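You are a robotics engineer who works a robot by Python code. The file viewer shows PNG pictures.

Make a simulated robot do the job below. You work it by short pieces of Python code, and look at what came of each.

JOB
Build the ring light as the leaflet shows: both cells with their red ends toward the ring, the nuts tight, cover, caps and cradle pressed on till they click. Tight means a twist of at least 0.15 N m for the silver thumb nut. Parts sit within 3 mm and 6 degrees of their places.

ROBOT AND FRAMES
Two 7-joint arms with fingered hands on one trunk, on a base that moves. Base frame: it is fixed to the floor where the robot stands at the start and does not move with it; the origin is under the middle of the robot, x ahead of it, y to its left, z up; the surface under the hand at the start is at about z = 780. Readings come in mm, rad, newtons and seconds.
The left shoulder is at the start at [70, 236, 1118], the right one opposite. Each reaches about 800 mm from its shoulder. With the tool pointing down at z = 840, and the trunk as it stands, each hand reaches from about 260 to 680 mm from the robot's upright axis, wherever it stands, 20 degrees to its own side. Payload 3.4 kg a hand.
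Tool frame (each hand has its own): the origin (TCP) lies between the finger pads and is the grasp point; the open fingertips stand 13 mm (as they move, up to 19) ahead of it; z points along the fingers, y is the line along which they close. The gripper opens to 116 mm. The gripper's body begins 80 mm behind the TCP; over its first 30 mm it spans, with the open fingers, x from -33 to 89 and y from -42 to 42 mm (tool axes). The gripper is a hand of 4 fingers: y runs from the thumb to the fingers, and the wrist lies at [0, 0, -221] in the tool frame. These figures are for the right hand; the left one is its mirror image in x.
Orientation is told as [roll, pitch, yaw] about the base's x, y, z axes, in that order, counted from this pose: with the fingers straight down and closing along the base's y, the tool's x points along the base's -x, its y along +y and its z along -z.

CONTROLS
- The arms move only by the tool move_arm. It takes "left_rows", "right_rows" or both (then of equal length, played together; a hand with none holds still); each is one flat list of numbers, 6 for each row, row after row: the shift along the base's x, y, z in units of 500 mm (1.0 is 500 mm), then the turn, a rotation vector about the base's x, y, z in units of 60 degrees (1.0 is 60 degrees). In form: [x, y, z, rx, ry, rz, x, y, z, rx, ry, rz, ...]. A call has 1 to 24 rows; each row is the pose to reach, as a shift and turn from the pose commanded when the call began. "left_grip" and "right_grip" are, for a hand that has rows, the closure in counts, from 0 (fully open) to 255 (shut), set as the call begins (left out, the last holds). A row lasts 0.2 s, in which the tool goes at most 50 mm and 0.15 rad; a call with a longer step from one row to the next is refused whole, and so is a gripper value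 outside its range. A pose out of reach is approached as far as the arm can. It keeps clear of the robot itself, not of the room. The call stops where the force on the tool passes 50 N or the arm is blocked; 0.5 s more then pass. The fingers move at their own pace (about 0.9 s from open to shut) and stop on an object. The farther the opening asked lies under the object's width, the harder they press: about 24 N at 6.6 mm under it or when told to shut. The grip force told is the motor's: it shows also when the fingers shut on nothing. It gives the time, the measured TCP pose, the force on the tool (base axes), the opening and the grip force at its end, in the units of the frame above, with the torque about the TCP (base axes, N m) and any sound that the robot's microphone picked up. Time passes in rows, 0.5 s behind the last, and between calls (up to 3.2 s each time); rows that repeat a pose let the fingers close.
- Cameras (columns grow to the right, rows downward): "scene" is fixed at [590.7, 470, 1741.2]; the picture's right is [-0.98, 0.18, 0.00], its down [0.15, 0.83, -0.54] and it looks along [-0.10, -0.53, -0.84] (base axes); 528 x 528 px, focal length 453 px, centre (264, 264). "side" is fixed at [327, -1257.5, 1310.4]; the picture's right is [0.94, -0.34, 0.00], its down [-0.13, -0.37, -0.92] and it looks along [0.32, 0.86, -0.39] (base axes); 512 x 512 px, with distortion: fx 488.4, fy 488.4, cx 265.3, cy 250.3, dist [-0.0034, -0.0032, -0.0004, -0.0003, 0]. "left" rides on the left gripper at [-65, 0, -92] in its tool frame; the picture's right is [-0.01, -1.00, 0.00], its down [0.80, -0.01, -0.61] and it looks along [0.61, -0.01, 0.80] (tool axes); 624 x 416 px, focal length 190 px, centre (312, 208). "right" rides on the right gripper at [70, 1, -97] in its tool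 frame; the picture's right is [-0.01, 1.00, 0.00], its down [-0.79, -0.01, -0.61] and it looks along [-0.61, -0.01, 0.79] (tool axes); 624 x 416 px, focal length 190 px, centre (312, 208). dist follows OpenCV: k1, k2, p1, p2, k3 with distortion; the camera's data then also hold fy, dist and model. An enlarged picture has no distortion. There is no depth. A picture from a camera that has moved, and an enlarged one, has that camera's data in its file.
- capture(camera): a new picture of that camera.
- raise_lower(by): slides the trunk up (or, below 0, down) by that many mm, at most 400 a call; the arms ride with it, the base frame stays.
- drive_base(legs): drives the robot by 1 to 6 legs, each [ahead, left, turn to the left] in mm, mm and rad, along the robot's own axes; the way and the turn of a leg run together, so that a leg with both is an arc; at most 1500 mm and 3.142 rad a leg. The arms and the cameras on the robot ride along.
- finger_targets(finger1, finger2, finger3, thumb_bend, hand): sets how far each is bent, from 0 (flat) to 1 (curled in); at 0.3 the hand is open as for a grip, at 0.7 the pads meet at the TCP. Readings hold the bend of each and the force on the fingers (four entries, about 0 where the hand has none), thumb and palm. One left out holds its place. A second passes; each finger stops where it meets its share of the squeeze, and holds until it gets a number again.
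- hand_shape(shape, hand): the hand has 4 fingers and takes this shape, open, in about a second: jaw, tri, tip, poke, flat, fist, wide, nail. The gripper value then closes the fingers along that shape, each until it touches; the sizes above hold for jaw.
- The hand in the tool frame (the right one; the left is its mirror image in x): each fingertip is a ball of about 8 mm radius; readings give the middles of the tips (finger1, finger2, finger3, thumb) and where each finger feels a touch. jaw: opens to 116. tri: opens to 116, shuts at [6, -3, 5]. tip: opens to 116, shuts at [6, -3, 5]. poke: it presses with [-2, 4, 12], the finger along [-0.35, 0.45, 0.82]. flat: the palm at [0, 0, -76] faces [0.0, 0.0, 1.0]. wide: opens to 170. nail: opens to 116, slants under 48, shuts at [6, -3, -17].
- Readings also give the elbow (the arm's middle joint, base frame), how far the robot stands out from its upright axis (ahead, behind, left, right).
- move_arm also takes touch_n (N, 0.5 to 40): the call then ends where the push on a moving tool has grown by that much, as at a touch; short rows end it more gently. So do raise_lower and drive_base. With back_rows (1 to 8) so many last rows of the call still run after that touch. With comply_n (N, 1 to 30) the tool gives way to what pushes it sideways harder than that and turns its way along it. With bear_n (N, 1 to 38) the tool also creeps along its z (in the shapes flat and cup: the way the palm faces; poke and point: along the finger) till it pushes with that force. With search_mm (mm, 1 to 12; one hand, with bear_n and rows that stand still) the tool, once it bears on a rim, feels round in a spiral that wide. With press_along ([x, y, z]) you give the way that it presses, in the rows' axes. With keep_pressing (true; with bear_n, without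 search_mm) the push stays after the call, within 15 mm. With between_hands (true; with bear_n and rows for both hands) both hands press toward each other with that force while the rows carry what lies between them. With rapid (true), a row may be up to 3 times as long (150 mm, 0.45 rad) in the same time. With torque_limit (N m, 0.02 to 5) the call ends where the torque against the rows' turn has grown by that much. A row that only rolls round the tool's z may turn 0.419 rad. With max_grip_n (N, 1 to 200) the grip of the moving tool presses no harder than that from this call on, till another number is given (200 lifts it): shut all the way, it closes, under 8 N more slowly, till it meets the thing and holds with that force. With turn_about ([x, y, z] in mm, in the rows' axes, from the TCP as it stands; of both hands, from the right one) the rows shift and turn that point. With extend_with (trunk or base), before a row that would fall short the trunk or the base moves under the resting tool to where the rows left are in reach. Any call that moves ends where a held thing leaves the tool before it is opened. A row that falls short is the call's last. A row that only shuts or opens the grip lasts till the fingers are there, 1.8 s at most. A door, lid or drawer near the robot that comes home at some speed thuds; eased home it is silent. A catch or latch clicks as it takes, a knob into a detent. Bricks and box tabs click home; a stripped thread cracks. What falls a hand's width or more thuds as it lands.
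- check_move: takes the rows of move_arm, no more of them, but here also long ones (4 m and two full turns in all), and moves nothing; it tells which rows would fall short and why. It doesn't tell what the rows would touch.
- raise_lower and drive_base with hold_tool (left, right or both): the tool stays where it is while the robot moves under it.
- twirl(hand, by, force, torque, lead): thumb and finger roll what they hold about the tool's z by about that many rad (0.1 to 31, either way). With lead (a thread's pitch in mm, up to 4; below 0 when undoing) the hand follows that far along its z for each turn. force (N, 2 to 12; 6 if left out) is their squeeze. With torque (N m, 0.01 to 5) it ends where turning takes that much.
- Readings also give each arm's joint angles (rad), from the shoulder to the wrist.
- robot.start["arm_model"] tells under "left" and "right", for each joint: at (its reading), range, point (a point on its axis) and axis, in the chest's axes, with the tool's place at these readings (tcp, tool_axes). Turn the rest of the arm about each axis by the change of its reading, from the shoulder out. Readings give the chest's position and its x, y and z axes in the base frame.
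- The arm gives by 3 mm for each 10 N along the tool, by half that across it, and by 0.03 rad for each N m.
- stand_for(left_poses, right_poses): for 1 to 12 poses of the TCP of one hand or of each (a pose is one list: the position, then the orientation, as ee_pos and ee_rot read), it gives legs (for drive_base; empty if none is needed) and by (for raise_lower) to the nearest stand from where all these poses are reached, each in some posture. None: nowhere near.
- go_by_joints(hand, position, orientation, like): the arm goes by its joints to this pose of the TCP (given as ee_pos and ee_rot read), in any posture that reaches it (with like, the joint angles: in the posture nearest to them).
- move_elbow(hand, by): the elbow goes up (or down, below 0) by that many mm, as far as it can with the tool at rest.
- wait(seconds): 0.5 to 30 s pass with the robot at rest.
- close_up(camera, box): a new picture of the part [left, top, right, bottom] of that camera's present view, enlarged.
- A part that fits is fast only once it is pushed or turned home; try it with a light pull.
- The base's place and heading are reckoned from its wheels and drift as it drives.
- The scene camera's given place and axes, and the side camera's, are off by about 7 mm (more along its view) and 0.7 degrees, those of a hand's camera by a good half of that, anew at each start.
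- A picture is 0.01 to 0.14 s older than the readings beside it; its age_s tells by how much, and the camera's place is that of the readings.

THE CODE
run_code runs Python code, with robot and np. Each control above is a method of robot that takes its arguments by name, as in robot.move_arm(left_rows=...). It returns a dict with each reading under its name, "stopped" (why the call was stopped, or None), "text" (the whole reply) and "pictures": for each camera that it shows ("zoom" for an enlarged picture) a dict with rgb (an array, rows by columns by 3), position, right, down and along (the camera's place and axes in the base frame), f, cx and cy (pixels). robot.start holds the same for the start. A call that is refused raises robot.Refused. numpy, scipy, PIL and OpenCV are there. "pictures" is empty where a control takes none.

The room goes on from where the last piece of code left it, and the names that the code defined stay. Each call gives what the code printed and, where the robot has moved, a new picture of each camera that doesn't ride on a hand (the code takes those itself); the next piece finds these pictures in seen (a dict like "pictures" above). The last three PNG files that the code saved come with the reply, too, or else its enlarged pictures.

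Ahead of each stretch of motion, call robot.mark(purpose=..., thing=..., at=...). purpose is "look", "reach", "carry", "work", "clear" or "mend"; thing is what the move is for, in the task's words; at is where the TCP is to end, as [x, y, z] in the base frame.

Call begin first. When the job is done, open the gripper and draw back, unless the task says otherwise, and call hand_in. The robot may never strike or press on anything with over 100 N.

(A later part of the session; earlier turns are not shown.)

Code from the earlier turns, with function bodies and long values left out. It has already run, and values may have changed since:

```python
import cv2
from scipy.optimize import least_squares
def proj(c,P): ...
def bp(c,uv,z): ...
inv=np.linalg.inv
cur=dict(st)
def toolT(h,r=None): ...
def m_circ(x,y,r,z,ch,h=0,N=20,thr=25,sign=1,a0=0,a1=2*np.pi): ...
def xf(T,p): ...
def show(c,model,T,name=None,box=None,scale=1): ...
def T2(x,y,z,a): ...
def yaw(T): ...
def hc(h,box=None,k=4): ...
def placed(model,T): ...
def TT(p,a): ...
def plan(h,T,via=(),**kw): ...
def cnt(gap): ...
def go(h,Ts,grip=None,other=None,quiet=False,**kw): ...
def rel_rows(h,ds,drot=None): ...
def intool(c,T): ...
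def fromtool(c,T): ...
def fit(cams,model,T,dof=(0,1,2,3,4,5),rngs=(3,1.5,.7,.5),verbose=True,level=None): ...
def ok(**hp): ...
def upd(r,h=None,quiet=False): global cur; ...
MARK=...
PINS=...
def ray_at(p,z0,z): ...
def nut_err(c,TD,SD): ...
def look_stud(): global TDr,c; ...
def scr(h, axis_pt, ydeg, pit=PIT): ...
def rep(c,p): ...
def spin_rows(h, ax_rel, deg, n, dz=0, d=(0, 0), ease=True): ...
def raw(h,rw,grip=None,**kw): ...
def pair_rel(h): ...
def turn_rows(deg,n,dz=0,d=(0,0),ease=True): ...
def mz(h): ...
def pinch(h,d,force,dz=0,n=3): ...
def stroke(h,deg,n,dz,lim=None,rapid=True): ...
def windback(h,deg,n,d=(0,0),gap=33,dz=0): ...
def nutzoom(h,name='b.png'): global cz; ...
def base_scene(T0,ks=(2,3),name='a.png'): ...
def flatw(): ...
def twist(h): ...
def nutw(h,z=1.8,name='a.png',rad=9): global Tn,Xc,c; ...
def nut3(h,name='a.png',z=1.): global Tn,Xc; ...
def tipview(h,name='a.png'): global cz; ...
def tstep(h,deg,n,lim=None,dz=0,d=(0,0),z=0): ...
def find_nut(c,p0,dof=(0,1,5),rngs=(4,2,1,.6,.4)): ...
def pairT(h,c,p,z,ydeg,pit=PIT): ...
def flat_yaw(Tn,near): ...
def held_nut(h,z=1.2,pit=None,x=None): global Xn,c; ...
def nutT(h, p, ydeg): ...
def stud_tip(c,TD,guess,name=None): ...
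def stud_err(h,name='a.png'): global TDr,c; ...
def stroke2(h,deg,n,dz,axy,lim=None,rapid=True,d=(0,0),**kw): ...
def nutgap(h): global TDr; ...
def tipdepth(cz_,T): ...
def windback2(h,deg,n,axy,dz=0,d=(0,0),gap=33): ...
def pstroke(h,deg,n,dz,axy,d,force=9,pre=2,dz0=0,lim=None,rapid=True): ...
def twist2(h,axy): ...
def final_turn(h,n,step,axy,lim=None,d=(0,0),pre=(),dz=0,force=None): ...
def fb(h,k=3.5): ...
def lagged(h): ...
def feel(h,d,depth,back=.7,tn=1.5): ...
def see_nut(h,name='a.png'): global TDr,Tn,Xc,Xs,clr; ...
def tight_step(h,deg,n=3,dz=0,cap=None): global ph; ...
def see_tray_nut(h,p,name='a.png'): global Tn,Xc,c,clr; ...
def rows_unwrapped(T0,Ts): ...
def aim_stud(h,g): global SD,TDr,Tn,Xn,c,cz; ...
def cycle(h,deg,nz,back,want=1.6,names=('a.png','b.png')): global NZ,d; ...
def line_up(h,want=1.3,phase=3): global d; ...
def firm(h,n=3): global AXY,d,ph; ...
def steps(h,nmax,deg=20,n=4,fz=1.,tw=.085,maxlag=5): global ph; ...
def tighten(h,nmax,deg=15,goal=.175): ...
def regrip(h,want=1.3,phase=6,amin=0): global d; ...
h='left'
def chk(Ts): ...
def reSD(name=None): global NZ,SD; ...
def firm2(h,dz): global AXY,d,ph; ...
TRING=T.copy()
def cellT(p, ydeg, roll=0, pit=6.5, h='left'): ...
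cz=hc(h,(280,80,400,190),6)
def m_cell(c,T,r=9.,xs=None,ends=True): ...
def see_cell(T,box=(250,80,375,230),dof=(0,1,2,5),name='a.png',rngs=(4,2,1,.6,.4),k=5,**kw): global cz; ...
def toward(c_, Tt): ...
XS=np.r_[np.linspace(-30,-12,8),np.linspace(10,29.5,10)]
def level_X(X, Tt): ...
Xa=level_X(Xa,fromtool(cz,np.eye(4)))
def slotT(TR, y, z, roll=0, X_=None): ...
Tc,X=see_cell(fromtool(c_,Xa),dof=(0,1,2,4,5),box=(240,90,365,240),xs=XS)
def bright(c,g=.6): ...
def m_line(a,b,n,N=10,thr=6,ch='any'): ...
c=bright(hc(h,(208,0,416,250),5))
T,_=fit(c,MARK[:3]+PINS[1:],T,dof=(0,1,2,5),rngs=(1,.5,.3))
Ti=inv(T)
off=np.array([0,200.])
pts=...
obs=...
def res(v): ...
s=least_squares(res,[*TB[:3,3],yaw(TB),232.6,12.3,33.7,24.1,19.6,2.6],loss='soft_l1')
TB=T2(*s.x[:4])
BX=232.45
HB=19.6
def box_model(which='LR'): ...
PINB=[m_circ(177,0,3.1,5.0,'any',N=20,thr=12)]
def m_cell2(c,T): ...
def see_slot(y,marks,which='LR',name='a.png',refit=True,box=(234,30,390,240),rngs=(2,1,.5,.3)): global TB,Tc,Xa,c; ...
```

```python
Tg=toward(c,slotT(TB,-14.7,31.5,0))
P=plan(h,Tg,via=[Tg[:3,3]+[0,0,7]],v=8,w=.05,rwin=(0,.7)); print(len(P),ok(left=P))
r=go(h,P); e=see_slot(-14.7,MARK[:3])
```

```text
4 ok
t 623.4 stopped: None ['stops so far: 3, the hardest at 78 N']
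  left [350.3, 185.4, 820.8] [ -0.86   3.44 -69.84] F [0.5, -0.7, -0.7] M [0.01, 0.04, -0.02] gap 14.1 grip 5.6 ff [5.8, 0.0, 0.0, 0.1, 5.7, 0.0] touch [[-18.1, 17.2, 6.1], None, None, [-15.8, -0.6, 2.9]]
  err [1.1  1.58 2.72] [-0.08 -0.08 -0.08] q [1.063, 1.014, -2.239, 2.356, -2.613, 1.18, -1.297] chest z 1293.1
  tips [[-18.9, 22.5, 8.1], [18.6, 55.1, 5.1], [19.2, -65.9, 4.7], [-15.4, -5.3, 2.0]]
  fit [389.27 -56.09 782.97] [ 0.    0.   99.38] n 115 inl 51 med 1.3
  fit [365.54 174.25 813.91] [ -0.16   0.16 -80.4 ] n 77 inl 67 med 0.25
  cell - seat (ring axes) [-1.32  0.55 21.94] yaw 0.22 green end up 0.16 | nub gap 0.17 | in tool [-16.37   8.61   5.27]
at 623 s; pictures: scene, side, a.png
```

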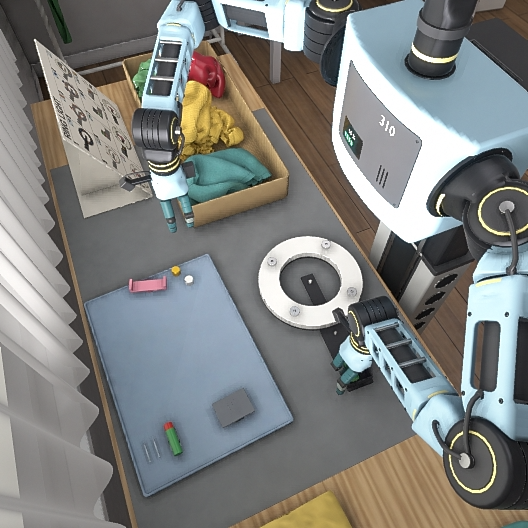

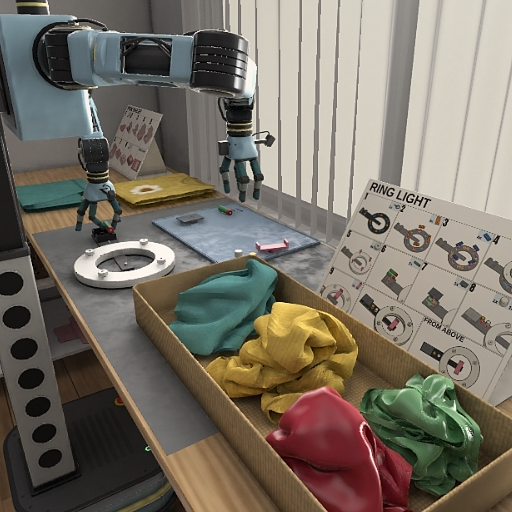

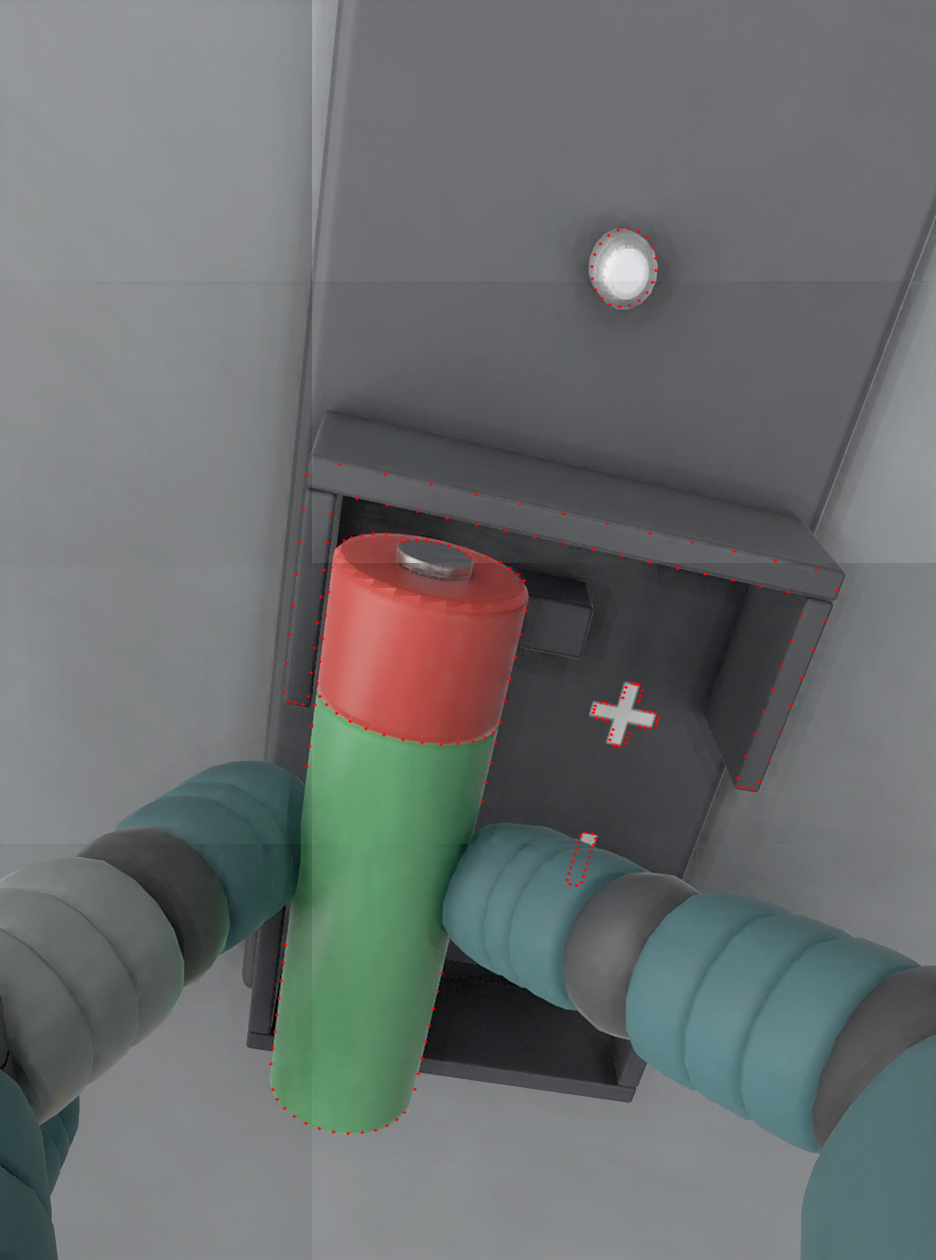

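```python
def P_(sx,ix,sy,iy,top=1):  # sx: -1 near,+1 far; ix: 0 gap edge,1 inner,2 outer; iy: 1 inner,2 outer
    return lambda q:[q[0]+sx*(q[1] if ix==0 else q[2]+(q[5] if ix==2 else 0)),sy*(q[3]+(q[5] if iy==2 else 0)),q[4]*top]
obs2=[(P_(-1,2,-1,2),(311,456)),(P_(-1,2,1,2),(844,575)),(P_(-1,1,-1,2),(309,487)),(P_(-1,1,1,2),(838,600)),(P_(-1,1,-1,1),(338,494)),(P_(-1,1,1,1),(806,595)),(P_(-1,0,-1,2),(285,704)),(P_(-1,0,-1,1),(309,707)),(P_(-1,0,1,1),(736,787)),(P_(-1,0,1,2),(758,791)),
(P_(1,2,-1,2),(247,1046)),(P_(1,1,-1,2),(249,1031)),(P_(1,1,-1,1),(270,1034)),(P_(1,2,1,2),(632,1102)),(P_(1,1,1,2),(635,1087)),(P_(1,1,1,1),(617,1085)),(P_(-1,2,-1,2,0),(327,410)),(P_(-1,2,1,2,0),(797,517)),(lambda q:[q[6],q[7],0],(623.5,714.5)),(lambda q:[177,0,6.2],(627,270))]
def res(v):
    T=T2(v[0],v[1],v[2],v[3]); return np.concatenate([proj(c,xf(T,np.array(f(v[4:]),float)))-np.array(p) for f,p in obs2]+[[(v[7]-24.3)*10]])
s=least_squares(res,[*TB[:3,3],yaw(TB),232.45,12.5,33.9,24.3,19.6,2.6,222.1,14.6],loss='soft_l1'); print(s.x[:3],np.degrees(s.x[3]),s.x[4:],res(s.x).round(1))
TB2=T2(*s.x[:4]); Q=inv(TB2)@Tc; print(Q[:3,3],np.degrees(yaw(Q)))
```

```text
[389.01 -56.08 781.73] 99.3901850824566 [232.67  12.33  34.06  24.3   20.12   2.72 222.47  14.29] [ 0.5  0.2  0.9 -0.6 -0.8 -0.  -4.1  1.3 -1.5 -0.9  3.2  1.  -0.  -1.8  1.2 -0.  -1.7  0.1 -1.3  0.3  0.8  0.5  0.4  0.1 -0.1  0.1 -1.4 -0.5  1.3  0.5  0.7
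 -0.3  0.2 -0.2  0.5  0.1  0.  -0.  -0.5 -0.1 -0. ]
[231.07 -14.43  32.18] -179.7888217989821
at 623 s; pictures: none, as the robot has not moved
```

```python
BX=232.65; HB=20.; HL=34.05; TB=TB2.copy()
def box_model(which='LR'):
    m=[m_line([BX-HL,-22,HB],[BX-HL,22,HB],[1,0,0],16),m_line([BX-HL-2.7,-24,HB],[BX-HL-2.7,24,HB],[-1,0,0],12,thr=3),m_line([BX+HL+2.7,-25,HB],[BX+HL+2.7,25,HB],[1,0,0],16),m_line([BX+HL,-22,HB],[BX+HL,22,HB],[-1,0,0],12,thr=4)]
    for s in([-1] if 'L' in which else [])+([1] if 'R' in which else []):
        m+=[m_line([BX-32,s*24.3,HB],[BX-13.5,s*24.3,HB],[0,-s,0],8,thr=4),m_line([BX-35,s*27,HB],[BX-13.5,s*27,HB],[0,s,0],8,thr=4),m_line([BX-12.35,s*24.8,HB],[BX-12.35,s*26.5,HB],[1,0,0],3,thr=4)]
    return m
def unhidden(c,M,T):  # drop model points that fall on fingers or cells (coloured pixels)
    out=[]; I=c['rgb']; sat=(I.max(2)-I.min(2))>22; sat=cv2.dilate(sat.astype(np.uint8),np.ones((17,17),np.uint8))>0
    for g_ in M:
        q=proj(c,xf(T,g_['p'])).round().astype(int); k=(q[:,0]>=0)&(q[:,1]>=0)&(q[:,0]<I.shape[1])&(q[:,1]<I.shape[0]); k[k]=~sat[q[k,1],q[k,0]]
        if k.any(): out.append({**g_,**{n_:g_[n_][k] for n_ in('p','n','t') if n_ in g_}})
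    return out
def see_slot(y,which='LR',name='a.png',refit=True,box=(234,30,390,240),rngs=(2,1,.6,.4,.3)):
    global c,TB,Xa,Tc
    c=bright(hc(h,box,6)); M=unhidden(c,box_model(which)+PINB,TB)
    TB,_=fit(c,M,TB,dof=(0,1,5),rngs=rngs[:1],verbose=False); TB,_=fit(c,M,TB,dof=(0,1,2,5),rngs=rngs[1:])
    Tc=fromtool(c,Xa)
    if refit:
        for rg in(1,.6,.4): Tc,_=fit(c,m_cell2(c,Tc),Tc,dof=(0,1,2,4,5),rngs=(rg,),verbose=rg==.4)
        Xa=level_X(intool(c,Tc),fromtool(c,np.eye(4)))
    Q=inv(TB)@Tc; e=Q[:3,3]-[BX,y,9]; ax=-Q[:3,0]
    print('  cell - seat (ring axes)',e,'yaw',np.degrees(np.arctan2(ax[1],ax[0])).round(2),'green end up',np.degrees(np.arcsin(ax[2])).round(2),'| nub gap',(xf(Q,np.array([32.4,0,0]))[0]-(BX-HL)).round(2),'| in tool',Xa[:3,3])
    if name: show(c,placed(M,TB)+[{**g_,'p':xf(Tc,g_['p'])} for g_ in m_cell2(c,Tc)],np.eye(4),name)
    return e
e=see_slot(-14.75,name=None,rngs=(.6,.5,.4,.3))
dl=-(TB[:3,:3]@[e[0],e[1],0]); print(dl)
r=go(h,rel_rows(h,[dl+[0,0,z] for z in(-1,-2.5,-5,-7.5,-10)]),touch_n=3)
e=see_slot(-14.75)
```

```text
fit [389.12 -56.09 782.27] [ 0.    0.   99.37] n 91 inl 58 med 0.43
  fit [365.54 174.25 813.91] [  0.     0.15 -80.4 ] n 77 inl 68 med 0.27
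  cell - seat (ring axes) [-1.55  0.49 22.64] yaw 0.23 green end up 0.15 | nub gap 0.1 | in tool [-16.37   8.61   5.27]
[ 0.23  1.6  -0.  ]
t 624.9 stopped: None ['stops so far: 3, the hardest at 78 N']
  left [350.2, 186.3, 810.5] [ -0.8    3.44 -69.84] F [0.1, -0.9, 0.3] M [-0.01, 0.0, -0.01] gap 14.1 grip 5.8 ff [5.9, 0.0, 0.0, 0.0, 5.8, 0.0] touch [[-17.4, 17.3, 7.2], None, None, [-16.0, -1.1, 2.6]]
  err [0.33 0.7  0.3 ] [-0.02  0.05  0.  ] q [1.044, 1.004, -2.243, 2.318, -2.628, 1.154, -1.297] chest z 1293.1
  tips [[-18.9, 22.5, 8.1], [18.6, 55.1, 5.1], [19.2, -65.9, 4.7], [-15.4, -5.3, 2.0]]
  fit [387.87 -56.97 782.48] [ 0.   0.  99.3] n 97 inl 75 med 0.46
  fit [364.67 175.31 803.62] [ -0.02   0.56 -80.52] n 78 inl 68 med 0.24
  cell - seat (ring axes) [ 0.33  0.1  12.14] yaw 0.17 green end up 0.55 | nub gap 1.98 | in tool [-16.45   8.59   5.27]
at 625 s; pictures: scene, side, a.png
```

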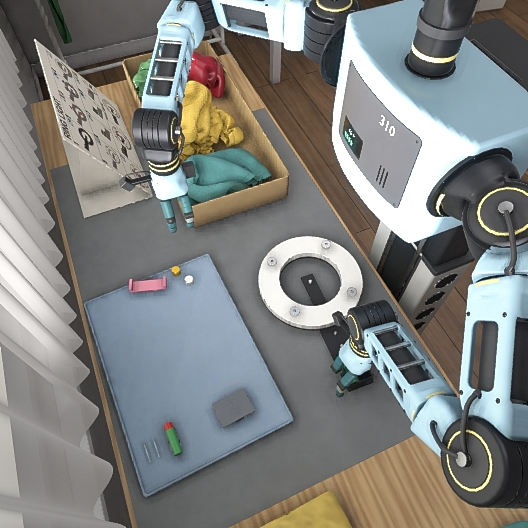

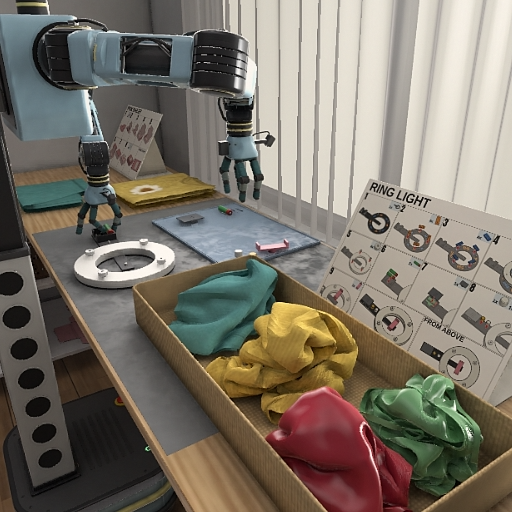

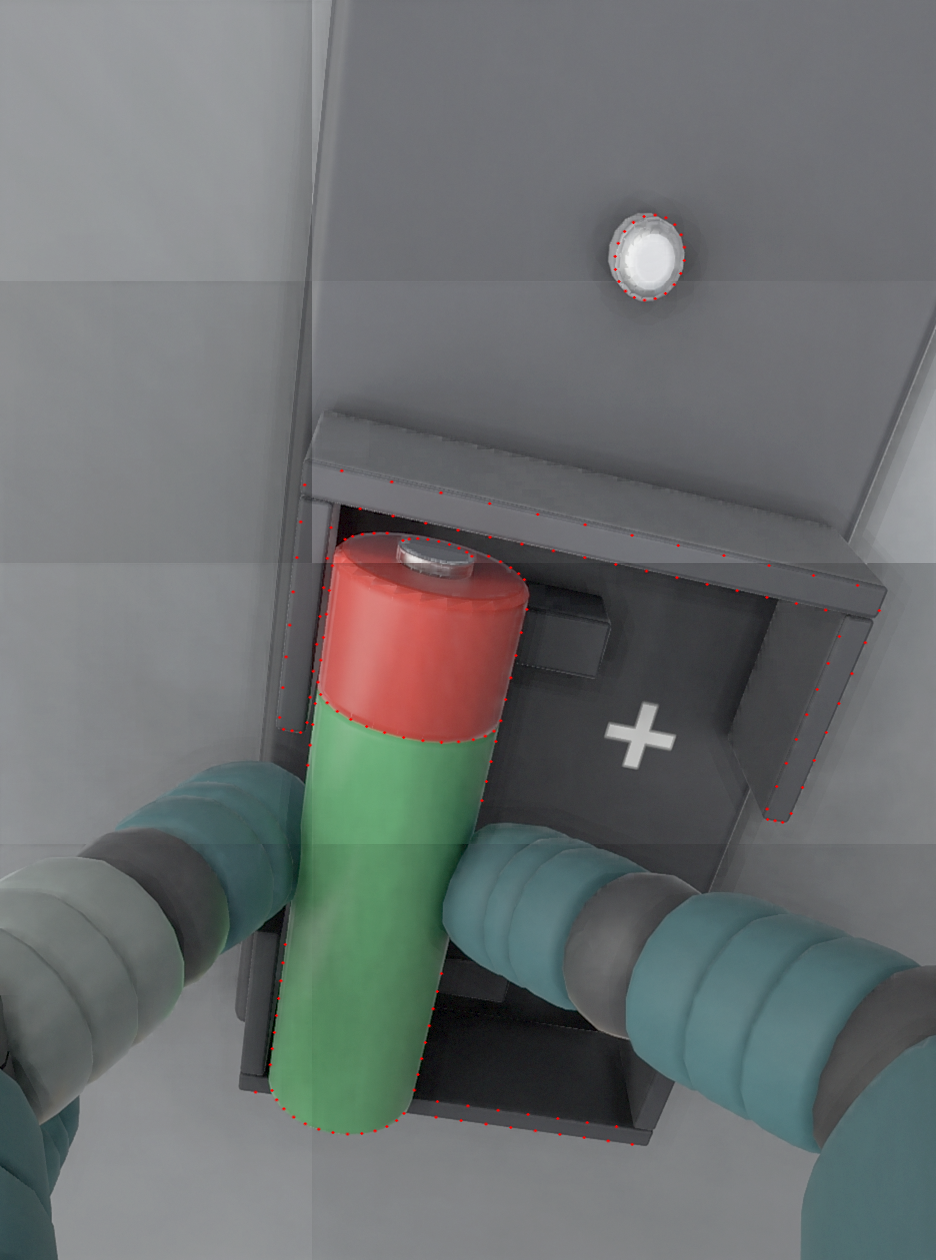

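```python
dl=-(TB[:3,:3]@[e[0]*.7,e[1]*.7,0])
r=go(h,rel_rows(h,[dl+[0,0,z] for z in(-2.5,-5,-7,-8.5,-9.7)]),touch_n=2.5)
e=see_slot(-14.75)
```

```text
t 626.7 stopped: stopped in row 5 (left hand): the force on the tool changed by as much as was asked; the commanded pose now lies on the row's line, as far along as the tool got ['stops so far: 3, the hardest at 78 N']
  left [352.2, 188.6, 803.4] [ -0.74   3.27 -69.84] F [3.5, 4.1, 7.1] M [-0.05, -0.01, 0.04] gap 16.7 grip 4.9 ff [3.3, 0.0, 0.0, 0.0, 6.8, 0.1] touch [[-17.4, 13.5, 7.6], None, None, [-18.1, -14.4, 15.8]]
  err [-1.89 -2.52 -2.6 ] [0.14 0.11 0.  ] q [1.03, 0.99, -2.239, 2.288, -2.635, 1.134, -1.295] chest z 1291.6
  tips [[-18.9, 18.7, 7.3], [18.6, 55.1, 5.1], [19.2, -65.9, 4.7], [-21.2, -12.4, 7.1]]
  fit [388.61 -55.92 782.28] [ 0.    0.   99.35] n 96 inl 70 med 0.39
  fit [368.74 175.84 800.74] [  0.06  -3.43 -80.77] n 38 inl 22 med 0.71
  cell - seat (ring axes) [-0.74 -3.31  9.46] yaw -0.12 green end up -3.43 | nub gap 0.97 | in tool [-18.62   9.02  -0.14]
at 627 s; pictures: scene, side, a.png
```

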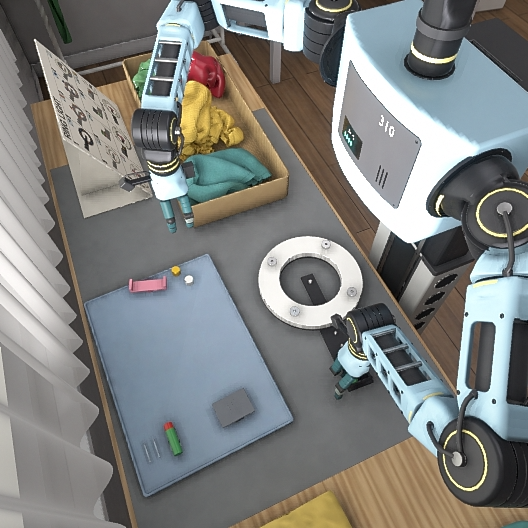

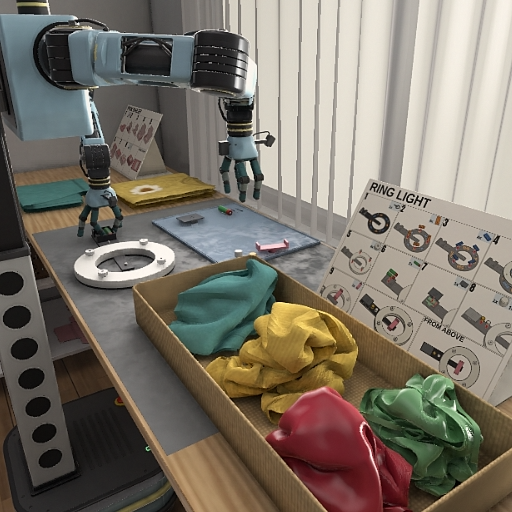

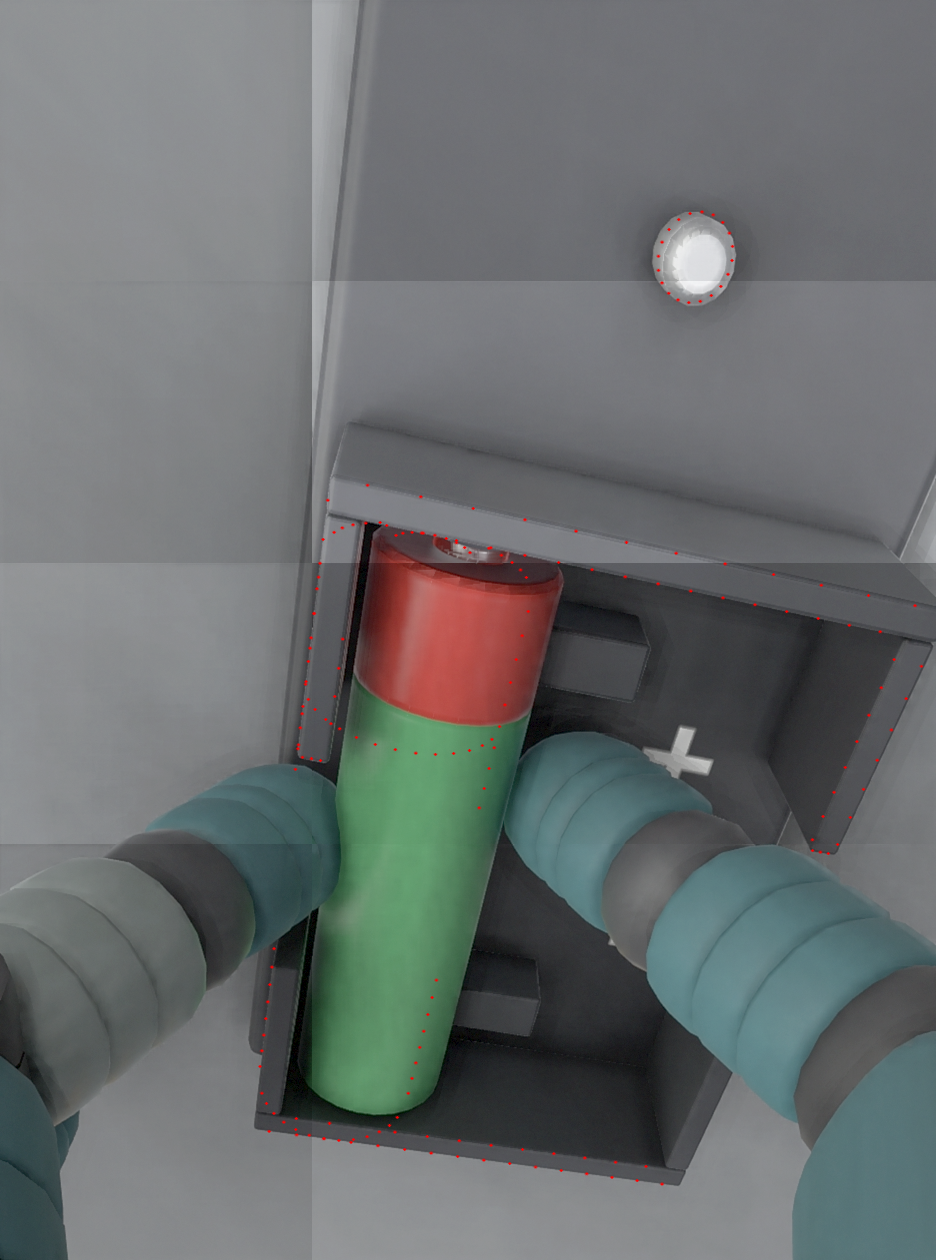

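```python
def cell_in_box(y,name='a.png',box=(234,30,390,240),z=9,which='LR'):
    global c,TB
    c=bright(hc(h,box,6)); M=unhidden(c,box_model(which)+PINB,TB)
    TB,_=fit(c,M,TB,dof=(0,1,5),rngs=(2,),verbose=False); TB,_=fit(c,M,TB,dof=(0,1,2,5),rngs=(1,.6,.4,.3)); out=placed(M,TB)
    for y_ in np.atleast_1d(y):
        T=TB@T2(BX,y_,z,np.pi)
        for rg in(2,1,.6,.4): T,_=fit(c,m_cell(c,T,xs=XS),T,dof=(0,1,5) if rg>1.5 else (0,1,2,4,5),rngs=(rg,),verbose=rg==.4)
        Q=inv(TB)@T; ax=-Q[:3,0]; print('  cell - seat',Q[:3,3]-[BX,y_,9],'yaw',np.degrees(np.arctan2(ax[1],ax[0])).round(2),'green end up',np.degrees(np.arcsin(ax[2])).round(2))
        out+=[{**g_,'p':xf(T,g_['p'])} for g_ in m_cell(c,T,xs=XS)]
    if name: show(c,out,np.eye(4),name)
p=toolT(h)[:3,3]; robot.mark(purpose='clear',thing='cell',at=[float(p[0]),float(p[1]),float(p[2]+40)])
r=go(h,rel_rows(h,[[.3,.5,2.2]]),quiet=True)
r=robot.finger_targets(finger1=.55,thumb_bend=.6,hand='left'); upd(r,h); print(cur['left_bend'],cur['left_fingertips'])
cell_in_box(-14.75)
```

```text
t 629.1 stopped: None ['stops so far: 3, the hardest at 78 N']
  left [349.3, 188.7, 804.8] [ -0.92   3.32 -69.79] F [-0.2, 0.6, -0.1] M [0.0, 0.0, -0.01] gap 36.4 grip 0.0 ff [0.0, 0.1, 0.0, 0.1, 0.1, 0.0] touch None
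[0.55, 0.37, 0.3, 0.61] [[-18.9, 29.8, 4.7], [18.6, 55.1, 5.1], [19.2, -65.9, 4.7], [-18.9, -21.7, 5.7]]
  fit [388.71 -56.21 784.31] [ 0.    0.   99.77] n 88 inl 56 med 0.41
  fit [363.42 175.99 793.9 ] [  0.     0.66 -79.6 ] n 55 inl 48 med 0.15
  cell - seat [0.47 0.28 0.59] yaw 0.63 green end up 0.66
at 629 s; pictures: scene, side, a.png
```

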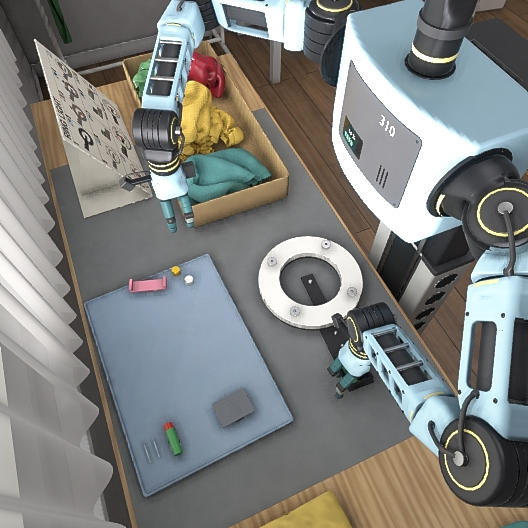

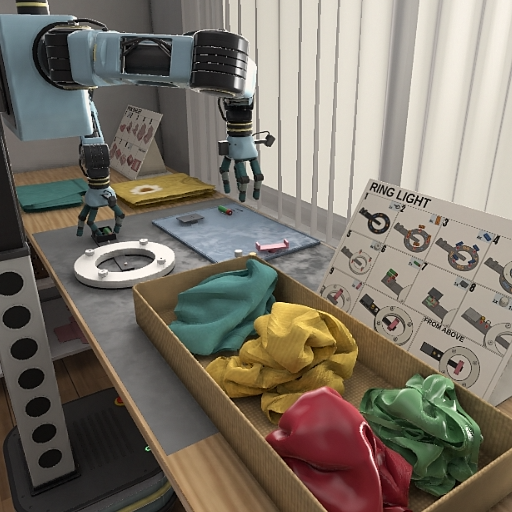

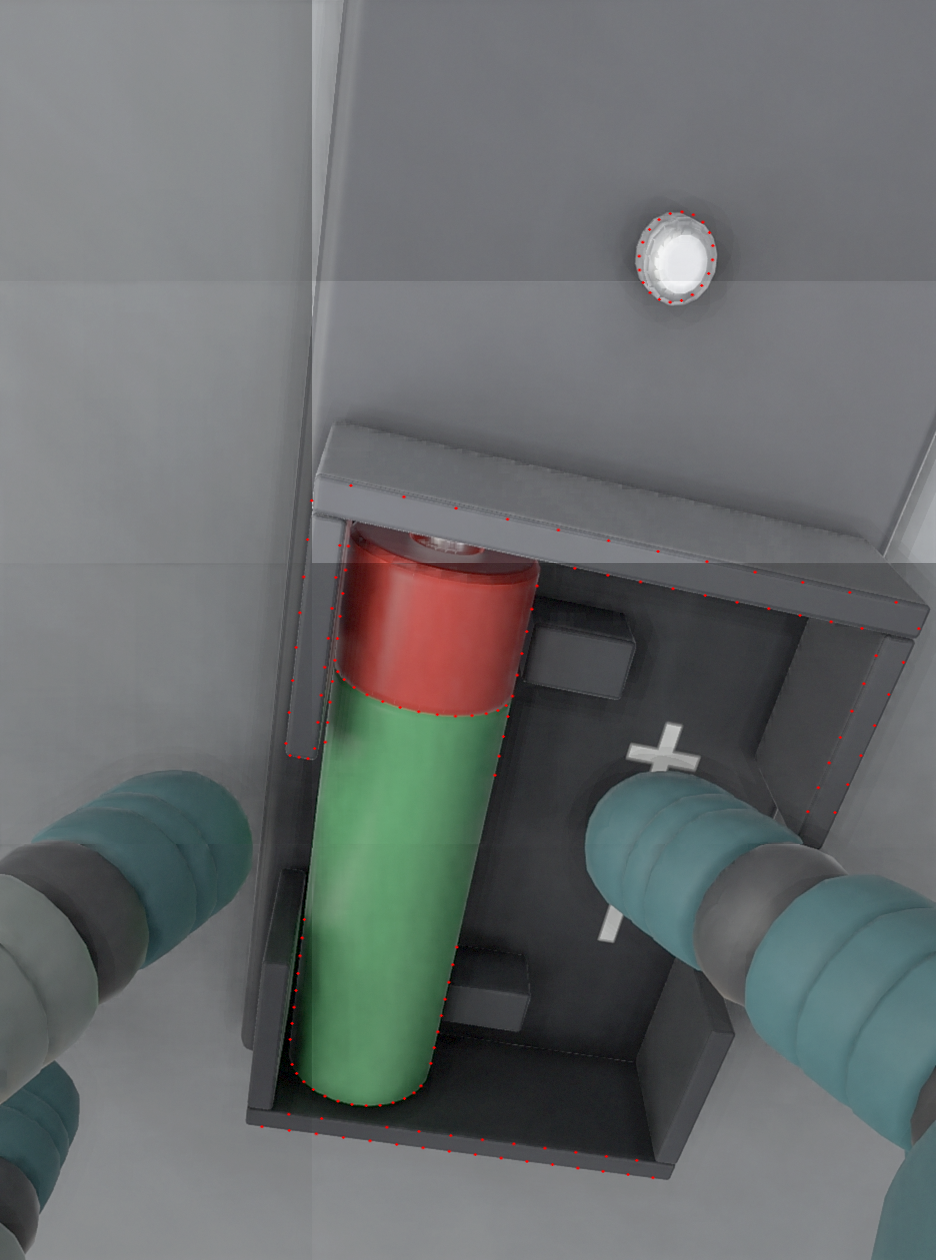

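```python
CN=np.array([746.0,246.6]); Th=TT([*CN,842],np.radians(-74.3)); Tl=TT([*CN,800],np.radians(-74.3))
mid=TT([550,210,860],np.radians(-72))
print(ok(left=[mid,Th]),ok(left=[mid,Th,Tl]))
```

```text
ok ok
at 629 s; pictures: scene, side
```

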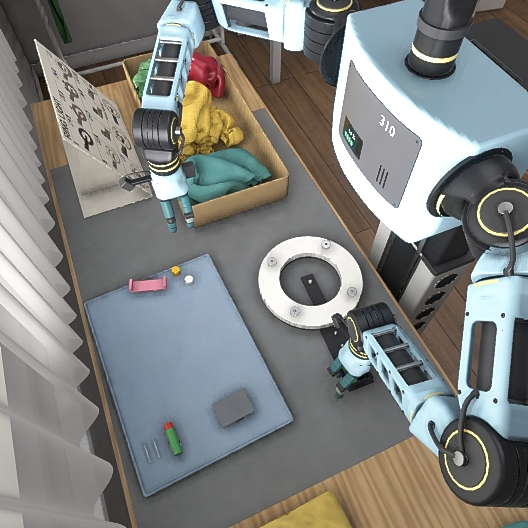

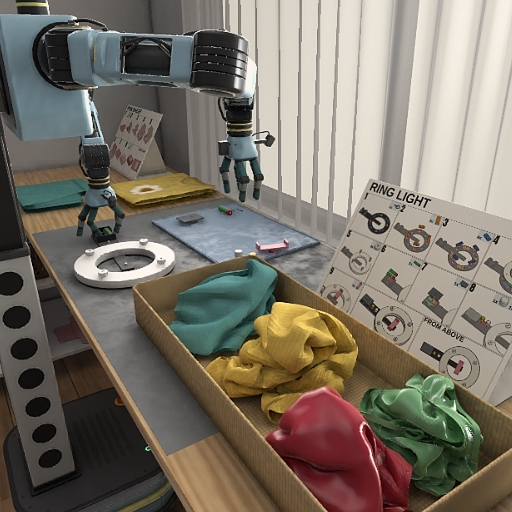

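```python
r=go(h,rel_rows(h,[[0,0,6],[0,0,17],[1,0,28],[6,1,36]]))
robot.mark(purpose='reach',thing='cell',at=[746,247,803])
Th=TT([*CN,838],np.radians(-74.3)); p0=toolT(h)[:3,3]
P=plan(h,Th,via=[(p0+Th[:3,3])/2+[0,0,14]],v=40)
if not r['stopped']:
    r=go(h,P,grip=cnt(32),max_grip_n=12); print(cur['left_shape'])
    Tc,X=see_cell(T2(*CN,796,np.radians(-74.3)),box=(250,100,375,250),rngs=(5,3,2,1,.6,.4),xs=XS)
```

```text
t 630.6 stopped: None ['stops so far: 3, the hardest at 78 N']
  left [357.2, 188.2, 842.3] [ -0.92   3.32 -69.79] F [-1.1, 0.4, 0.7] M [0.0, -0.02, 0.0] gap 37.1 grip 0.1 ff [0.1, 0.0, 0.1, 0.0, 0.0, 0.0] touch None
  err [-1.9  1.5 -1.5] [0. 0. 0.] q [1.105, 1.059, -2.218, 2.41, -2.564, 1.208, -1.337] chest z 1291.8
  tips [[-18.9, 29.8, 4.7], [18.6, 55.1, 5.1], [19.2, -65.9, 4.7], [-17.8, -22.0, 5.2]]
t 634.2 stopped: None ['stops so far: 3, the hardest at 78 N']
  left [744.4, 247.7, 834.8] [  0.46   0.29 -74.2 ] F [-0.4, -1.1, 0.7] M [-0.01, 0.01, 0.01] gap 30.9 grip 0.0 ff [0.0, 0.0, 0.0, 0.0, 0.1, 0.0] touch None
  err [ 1.6 -1.1  3.2] [-0.4   0.36 -0.1 ] q [1.227, 0.319, -1.791, 0.803, -1.6, 1.103, -2.545] chest z 1289.0
  tips [[-19.1, 24.2, 5.2], [19.8, 23.7, 4.3], [18.8, -23.6, 4.2], [-17.5, -23.9, 4.6]]
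tip
  fit [744.13 247.82 793.49] [  0.     0.   -74.59] n 62 inl 43 med 0.28
  cell in tool [ 0.11 -0.4  39.7 ] axis [-1.   -0.01 -0.01]
at 634 s; pictures: scene, side, a.png
```

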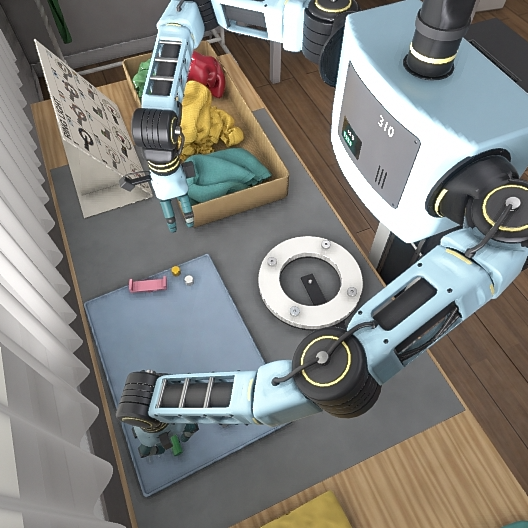

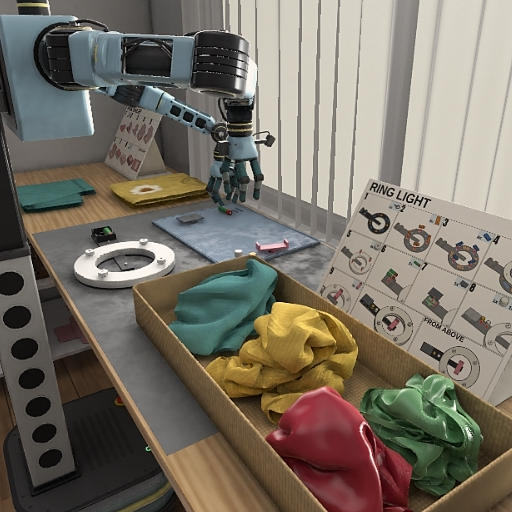

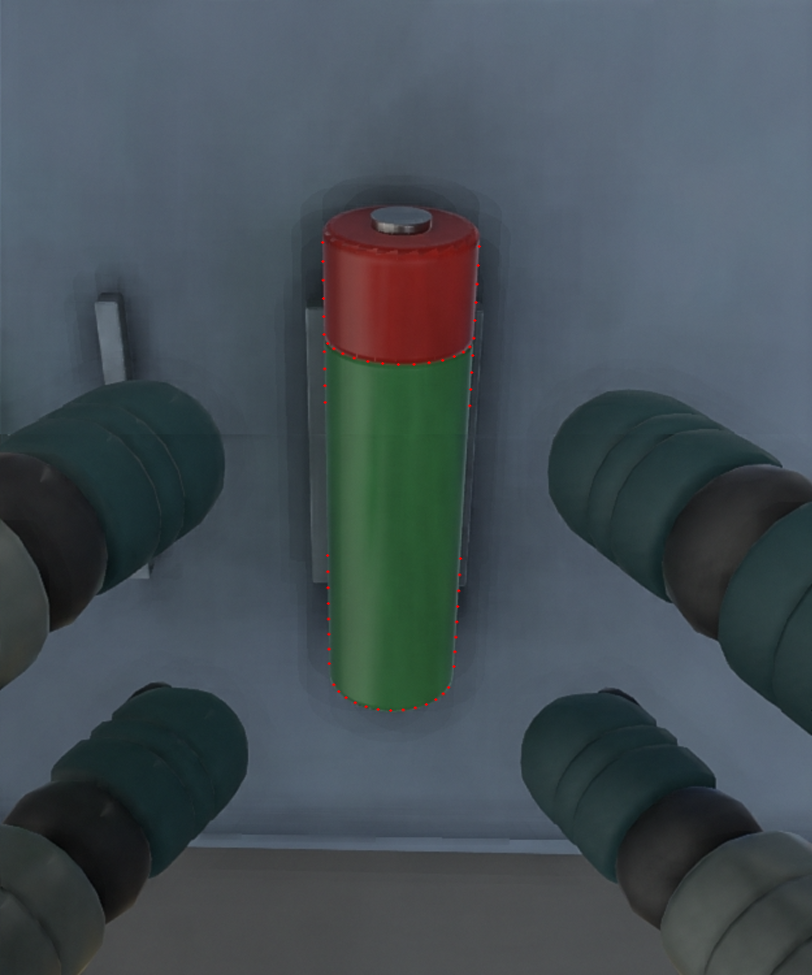

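```python
Tg=toward(cz,TT(Tc[:3,3]+[0,0,6.7+2.5],yaw(Tc))@T2(0,-.8,0,0))
P=plan(h,Tg,via=[Tg[:3,3]+[0,0,16]],v=11,w=.08,rwin=(0,.6)); print(len(P),ok(left=P))
r=go(h,P); Tc,X=see_cell(Tc,box=(250,120,375,270),xs=np.linspace(-30,29.5,24))
```

```text
4 ok
t 636.0 stopped: None ['stops so far: 3, the hardest at 78 N']
  left [744.8, 248.1, 805.5] [ -0.17  -0.06 -74.71] F [0.3, -0.7, 0.9] M [-0.05, -0.01, 0.0] gap 30.9 grip 0.0 ff [0.0, 0.0, 0.0, 0.0, 0.0, 0.0] touch None
  err [-1.26 -0.26 -1.2 ] [-0.   -0.05  0.21] q [1.147, 0.206, -1.765, 0.564, -1.566, 1.07, -2.686] chest z 1289.0
  tips [[-19.1, 24.2, 5.2], [19.8, 23.7, 4.3], [18.8, -23.6, 4.2], [-17.5, -23.9, 4.6]]
  fit [745.49 246.8  794.96] [  0.     0.   -74.62] n 73 inl 56 med 0.24
  cell in tool [-0.97 -1.66  9.19] axis [-1.  0.  0.]
at 636 s; pictures: scene, side, a.png
```

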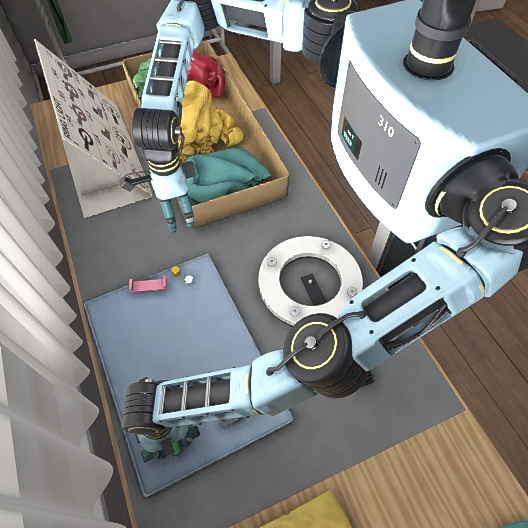

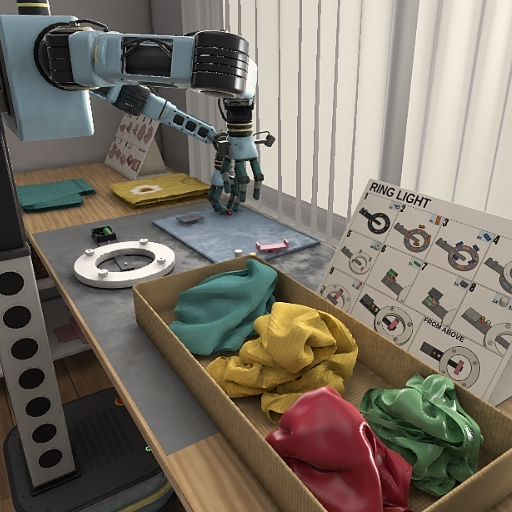

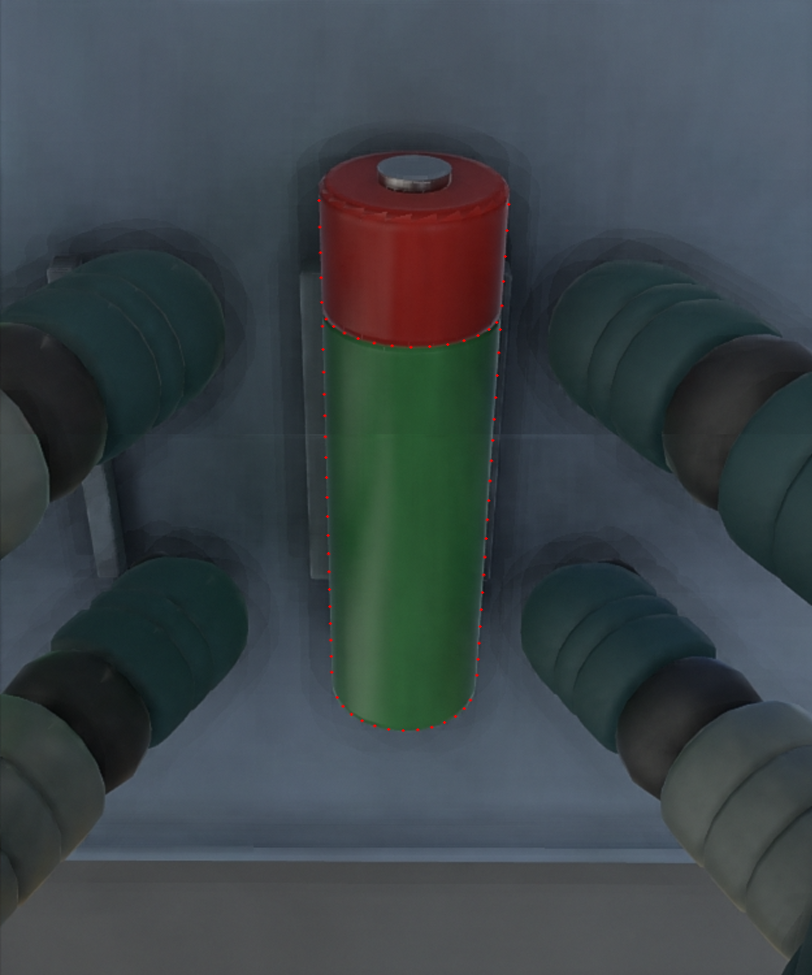

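```python
dl=toolT(h)[:3,:3]@(X[:3,3]-[0,.7,6.9]); print(dl)
r=go(h,rel_rows(h,[dl*[1,1,.5],dl]),quiet=True); Tc,X=see_cell(Tc,box=(250,120,375,270),name=None); print(cur['left_contact_force'])
dl=toolT(h)[:3,:3]@(X[:3,3]-[0,.7,6.9]); print(dl)
if abs(dl).max()<1.6 and cur['left_contact_force'][2]<3:
    r=go(h,rel_rows(h,[dl*.7]*3),grip=cnt(10),max_grip_n=12); Tc,X=see_cell(Tc,box=(250,120,375,270),xs=np.r_[np.linspace(-30,-27,3),np.linspace(-8,10,10),np.linspace(26,29.5,3)])
```

```text
[-2.03 -1.57 -2.28]
  fit [746.   247.3  794.02] [  0.     0.   -74.59] n 74 inl 57 med 0.16
  cell in tool [0.3  1.61 8.04] axis [-1.  0.  0.]
[0.6, -0.3, 0.3]
[ 0.79  0.53 -1.14]
t 637.9 stopped: None ['stops so far: 3, the hardest at 78 N']
  left [744.8, 245.8, 801.6] [ -0.06  -0.11 -74.6 ] F [0.3, 0.0, 0.1] M [0.0, 0.02, 0.01] gap 16.0 grip 12.5 ff [10.4, 10.3, 10.5, 0.1, 9.8, 0.0] touch [[-19.6, 8.8, 5.4], [18.4, 9.4, 4.2], [19.2, -9.1, 4.5], [-18.0, -9.8, 4.2]]
  err [-2.24  2.47  1.9 ] [0. 0. 0.] q [1.143, 0.206, -1.768, 0.571, -1.567, 1.065, -2.677] chest z 1289.0
  tips [[-19.4, 14.3, 3.5], [18.9, 13.5, 3.9], [19.1, -14.4, 4.0], [-16.6, -15.3, 3.9]]
  fit [746.28 247.36 794.03] [  0.    0.  -75.4] n 56 inl 47 med 0.47
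  cell in tool [1.37 0.45 6.89] axis [-1.   -0.01  0.  ]
at 638 s; pictures: scene, side, a.png
```

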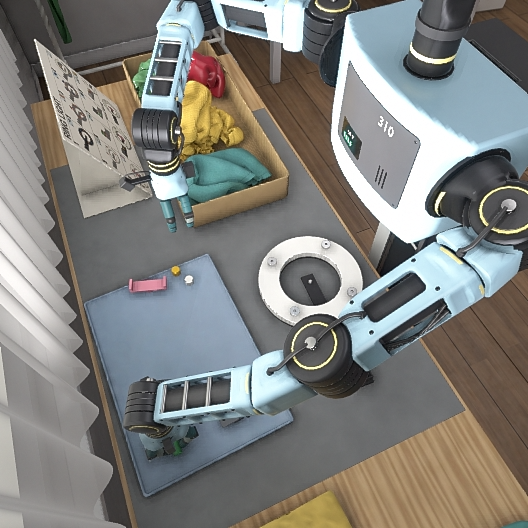

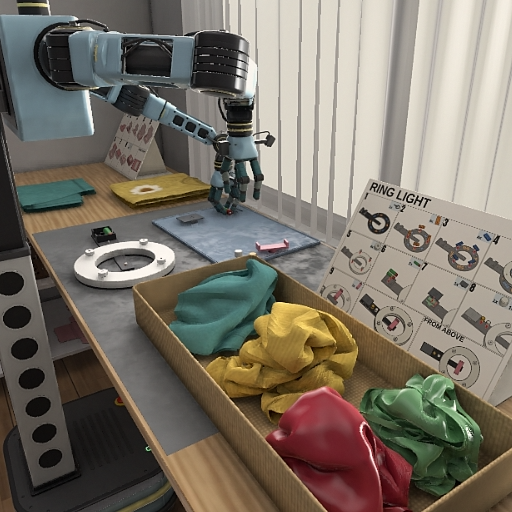

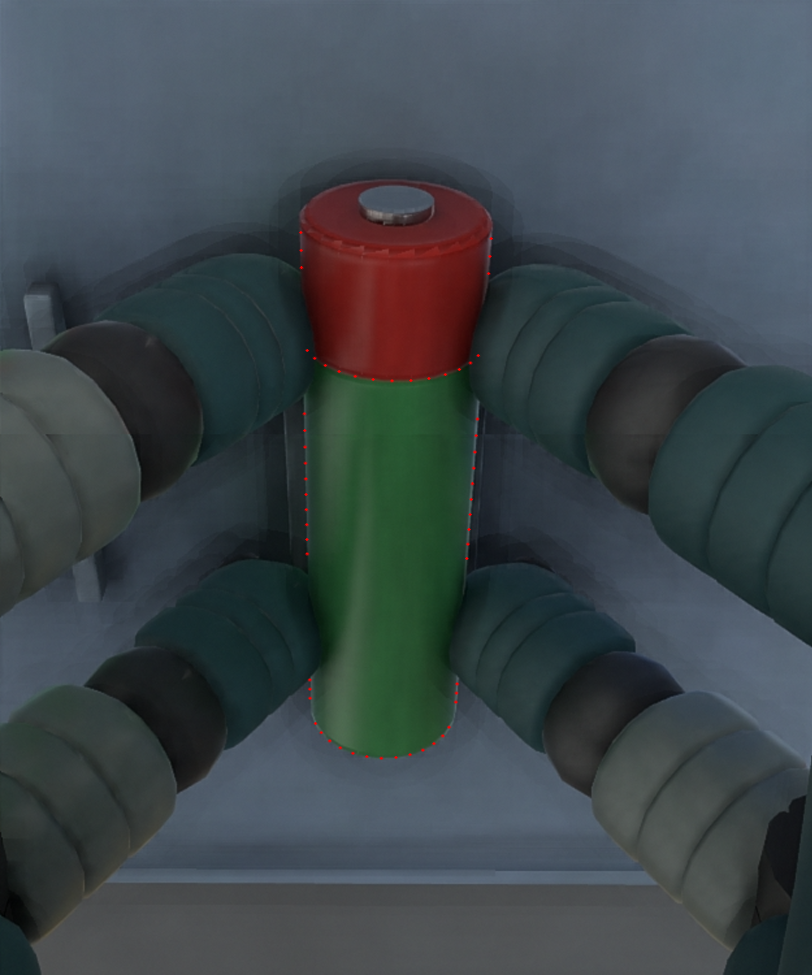

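```python
robot.mark(purpose='carry',thing='cell',at=[333,170,816])
r=go(h,rel_rows(h,[[0,0,3],[0,0,10],[-1,0,19],[-4,-1,27]]))
XS=np.r_[np.linspace(-30,-27,3),np.linspace(-8,10,12),np.linspace(26.5,29.5,3)]
cz=bright(hc(h,(250,120,375,270),6)); Tc=fromtool(cz,X)
for rg in(2,1,.6,.4): Tc,_=fit(cz,m_cell2(cz,Tc),Tc,dof=(0,1,2,4,5),rngs=(rg,),verbose=rg==.4)
Xa=level_X(intool(cz,Tc),fromtool(cz,np.eye(4))); print(Xa[:3,3],Xa[:3,0]); show(cz,m_cell2(cz,Tc),Tc,'a.png')
TRING=TB.copy()
for z in(47,24): T=slotT(TRING,14.4,z,8); print(ok(left=[TT([550,200,850],np.radians(-77)),T]),xf(inv(TRING)@T,np.array(cur['left_fingertips'])))
```

```text
t 639.4 stopped: None ['stops so far: 3, the hardest at 78 N']
  left [738.3, 245.8, 831.5] [  0.    -0.11 -74.71] F [0.2, 0.6, -0.4] M [0.01, -0.03, -0.03] gap 16.0 grip 11.9 ff [10.0, 10.1, 10.4, 0.0, 9.8, 0.1] touch [[-19.2, 9.4, 4.8], [18.9, 8.9, 4.4], [19.1, -8.9, 3.2], [-17.2, -8.8, 3.9]]
  err [ 2.5 -1.  -2.9] [-0.02  0.06  0.11] q [1.215, 0.326, -1.785, 0.81, -1.599, 1.1, -2.557] chest z 1289.0
  tips [[-19.4, 14.3, 3.5], [18.9, 13.5, 3.9], [19.1, -14.4, 4.0], [-16.6, -15.3, 3.9]]
  fit [741.16 245.76 823.99] [  0.06  -0.67 -75.22] n 80 inl 37 med 1.18
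[0.64 0.43 6.  ] [-1.   -0.01 -0.01]
ok [[212.7    0.17  47.3 ]
 [251.     1.29  47.45]
 [250.95  28.93  51.26]
 [215.25  29.55  51.08]]
ok [[212.7    0.17  24.3 ]
 [251.     1.29  24.45]
 [250.95  28.93  28.26]
 [215.25  29.55  28.08]]
at 639 s; pictures: scene, side, a.png
```

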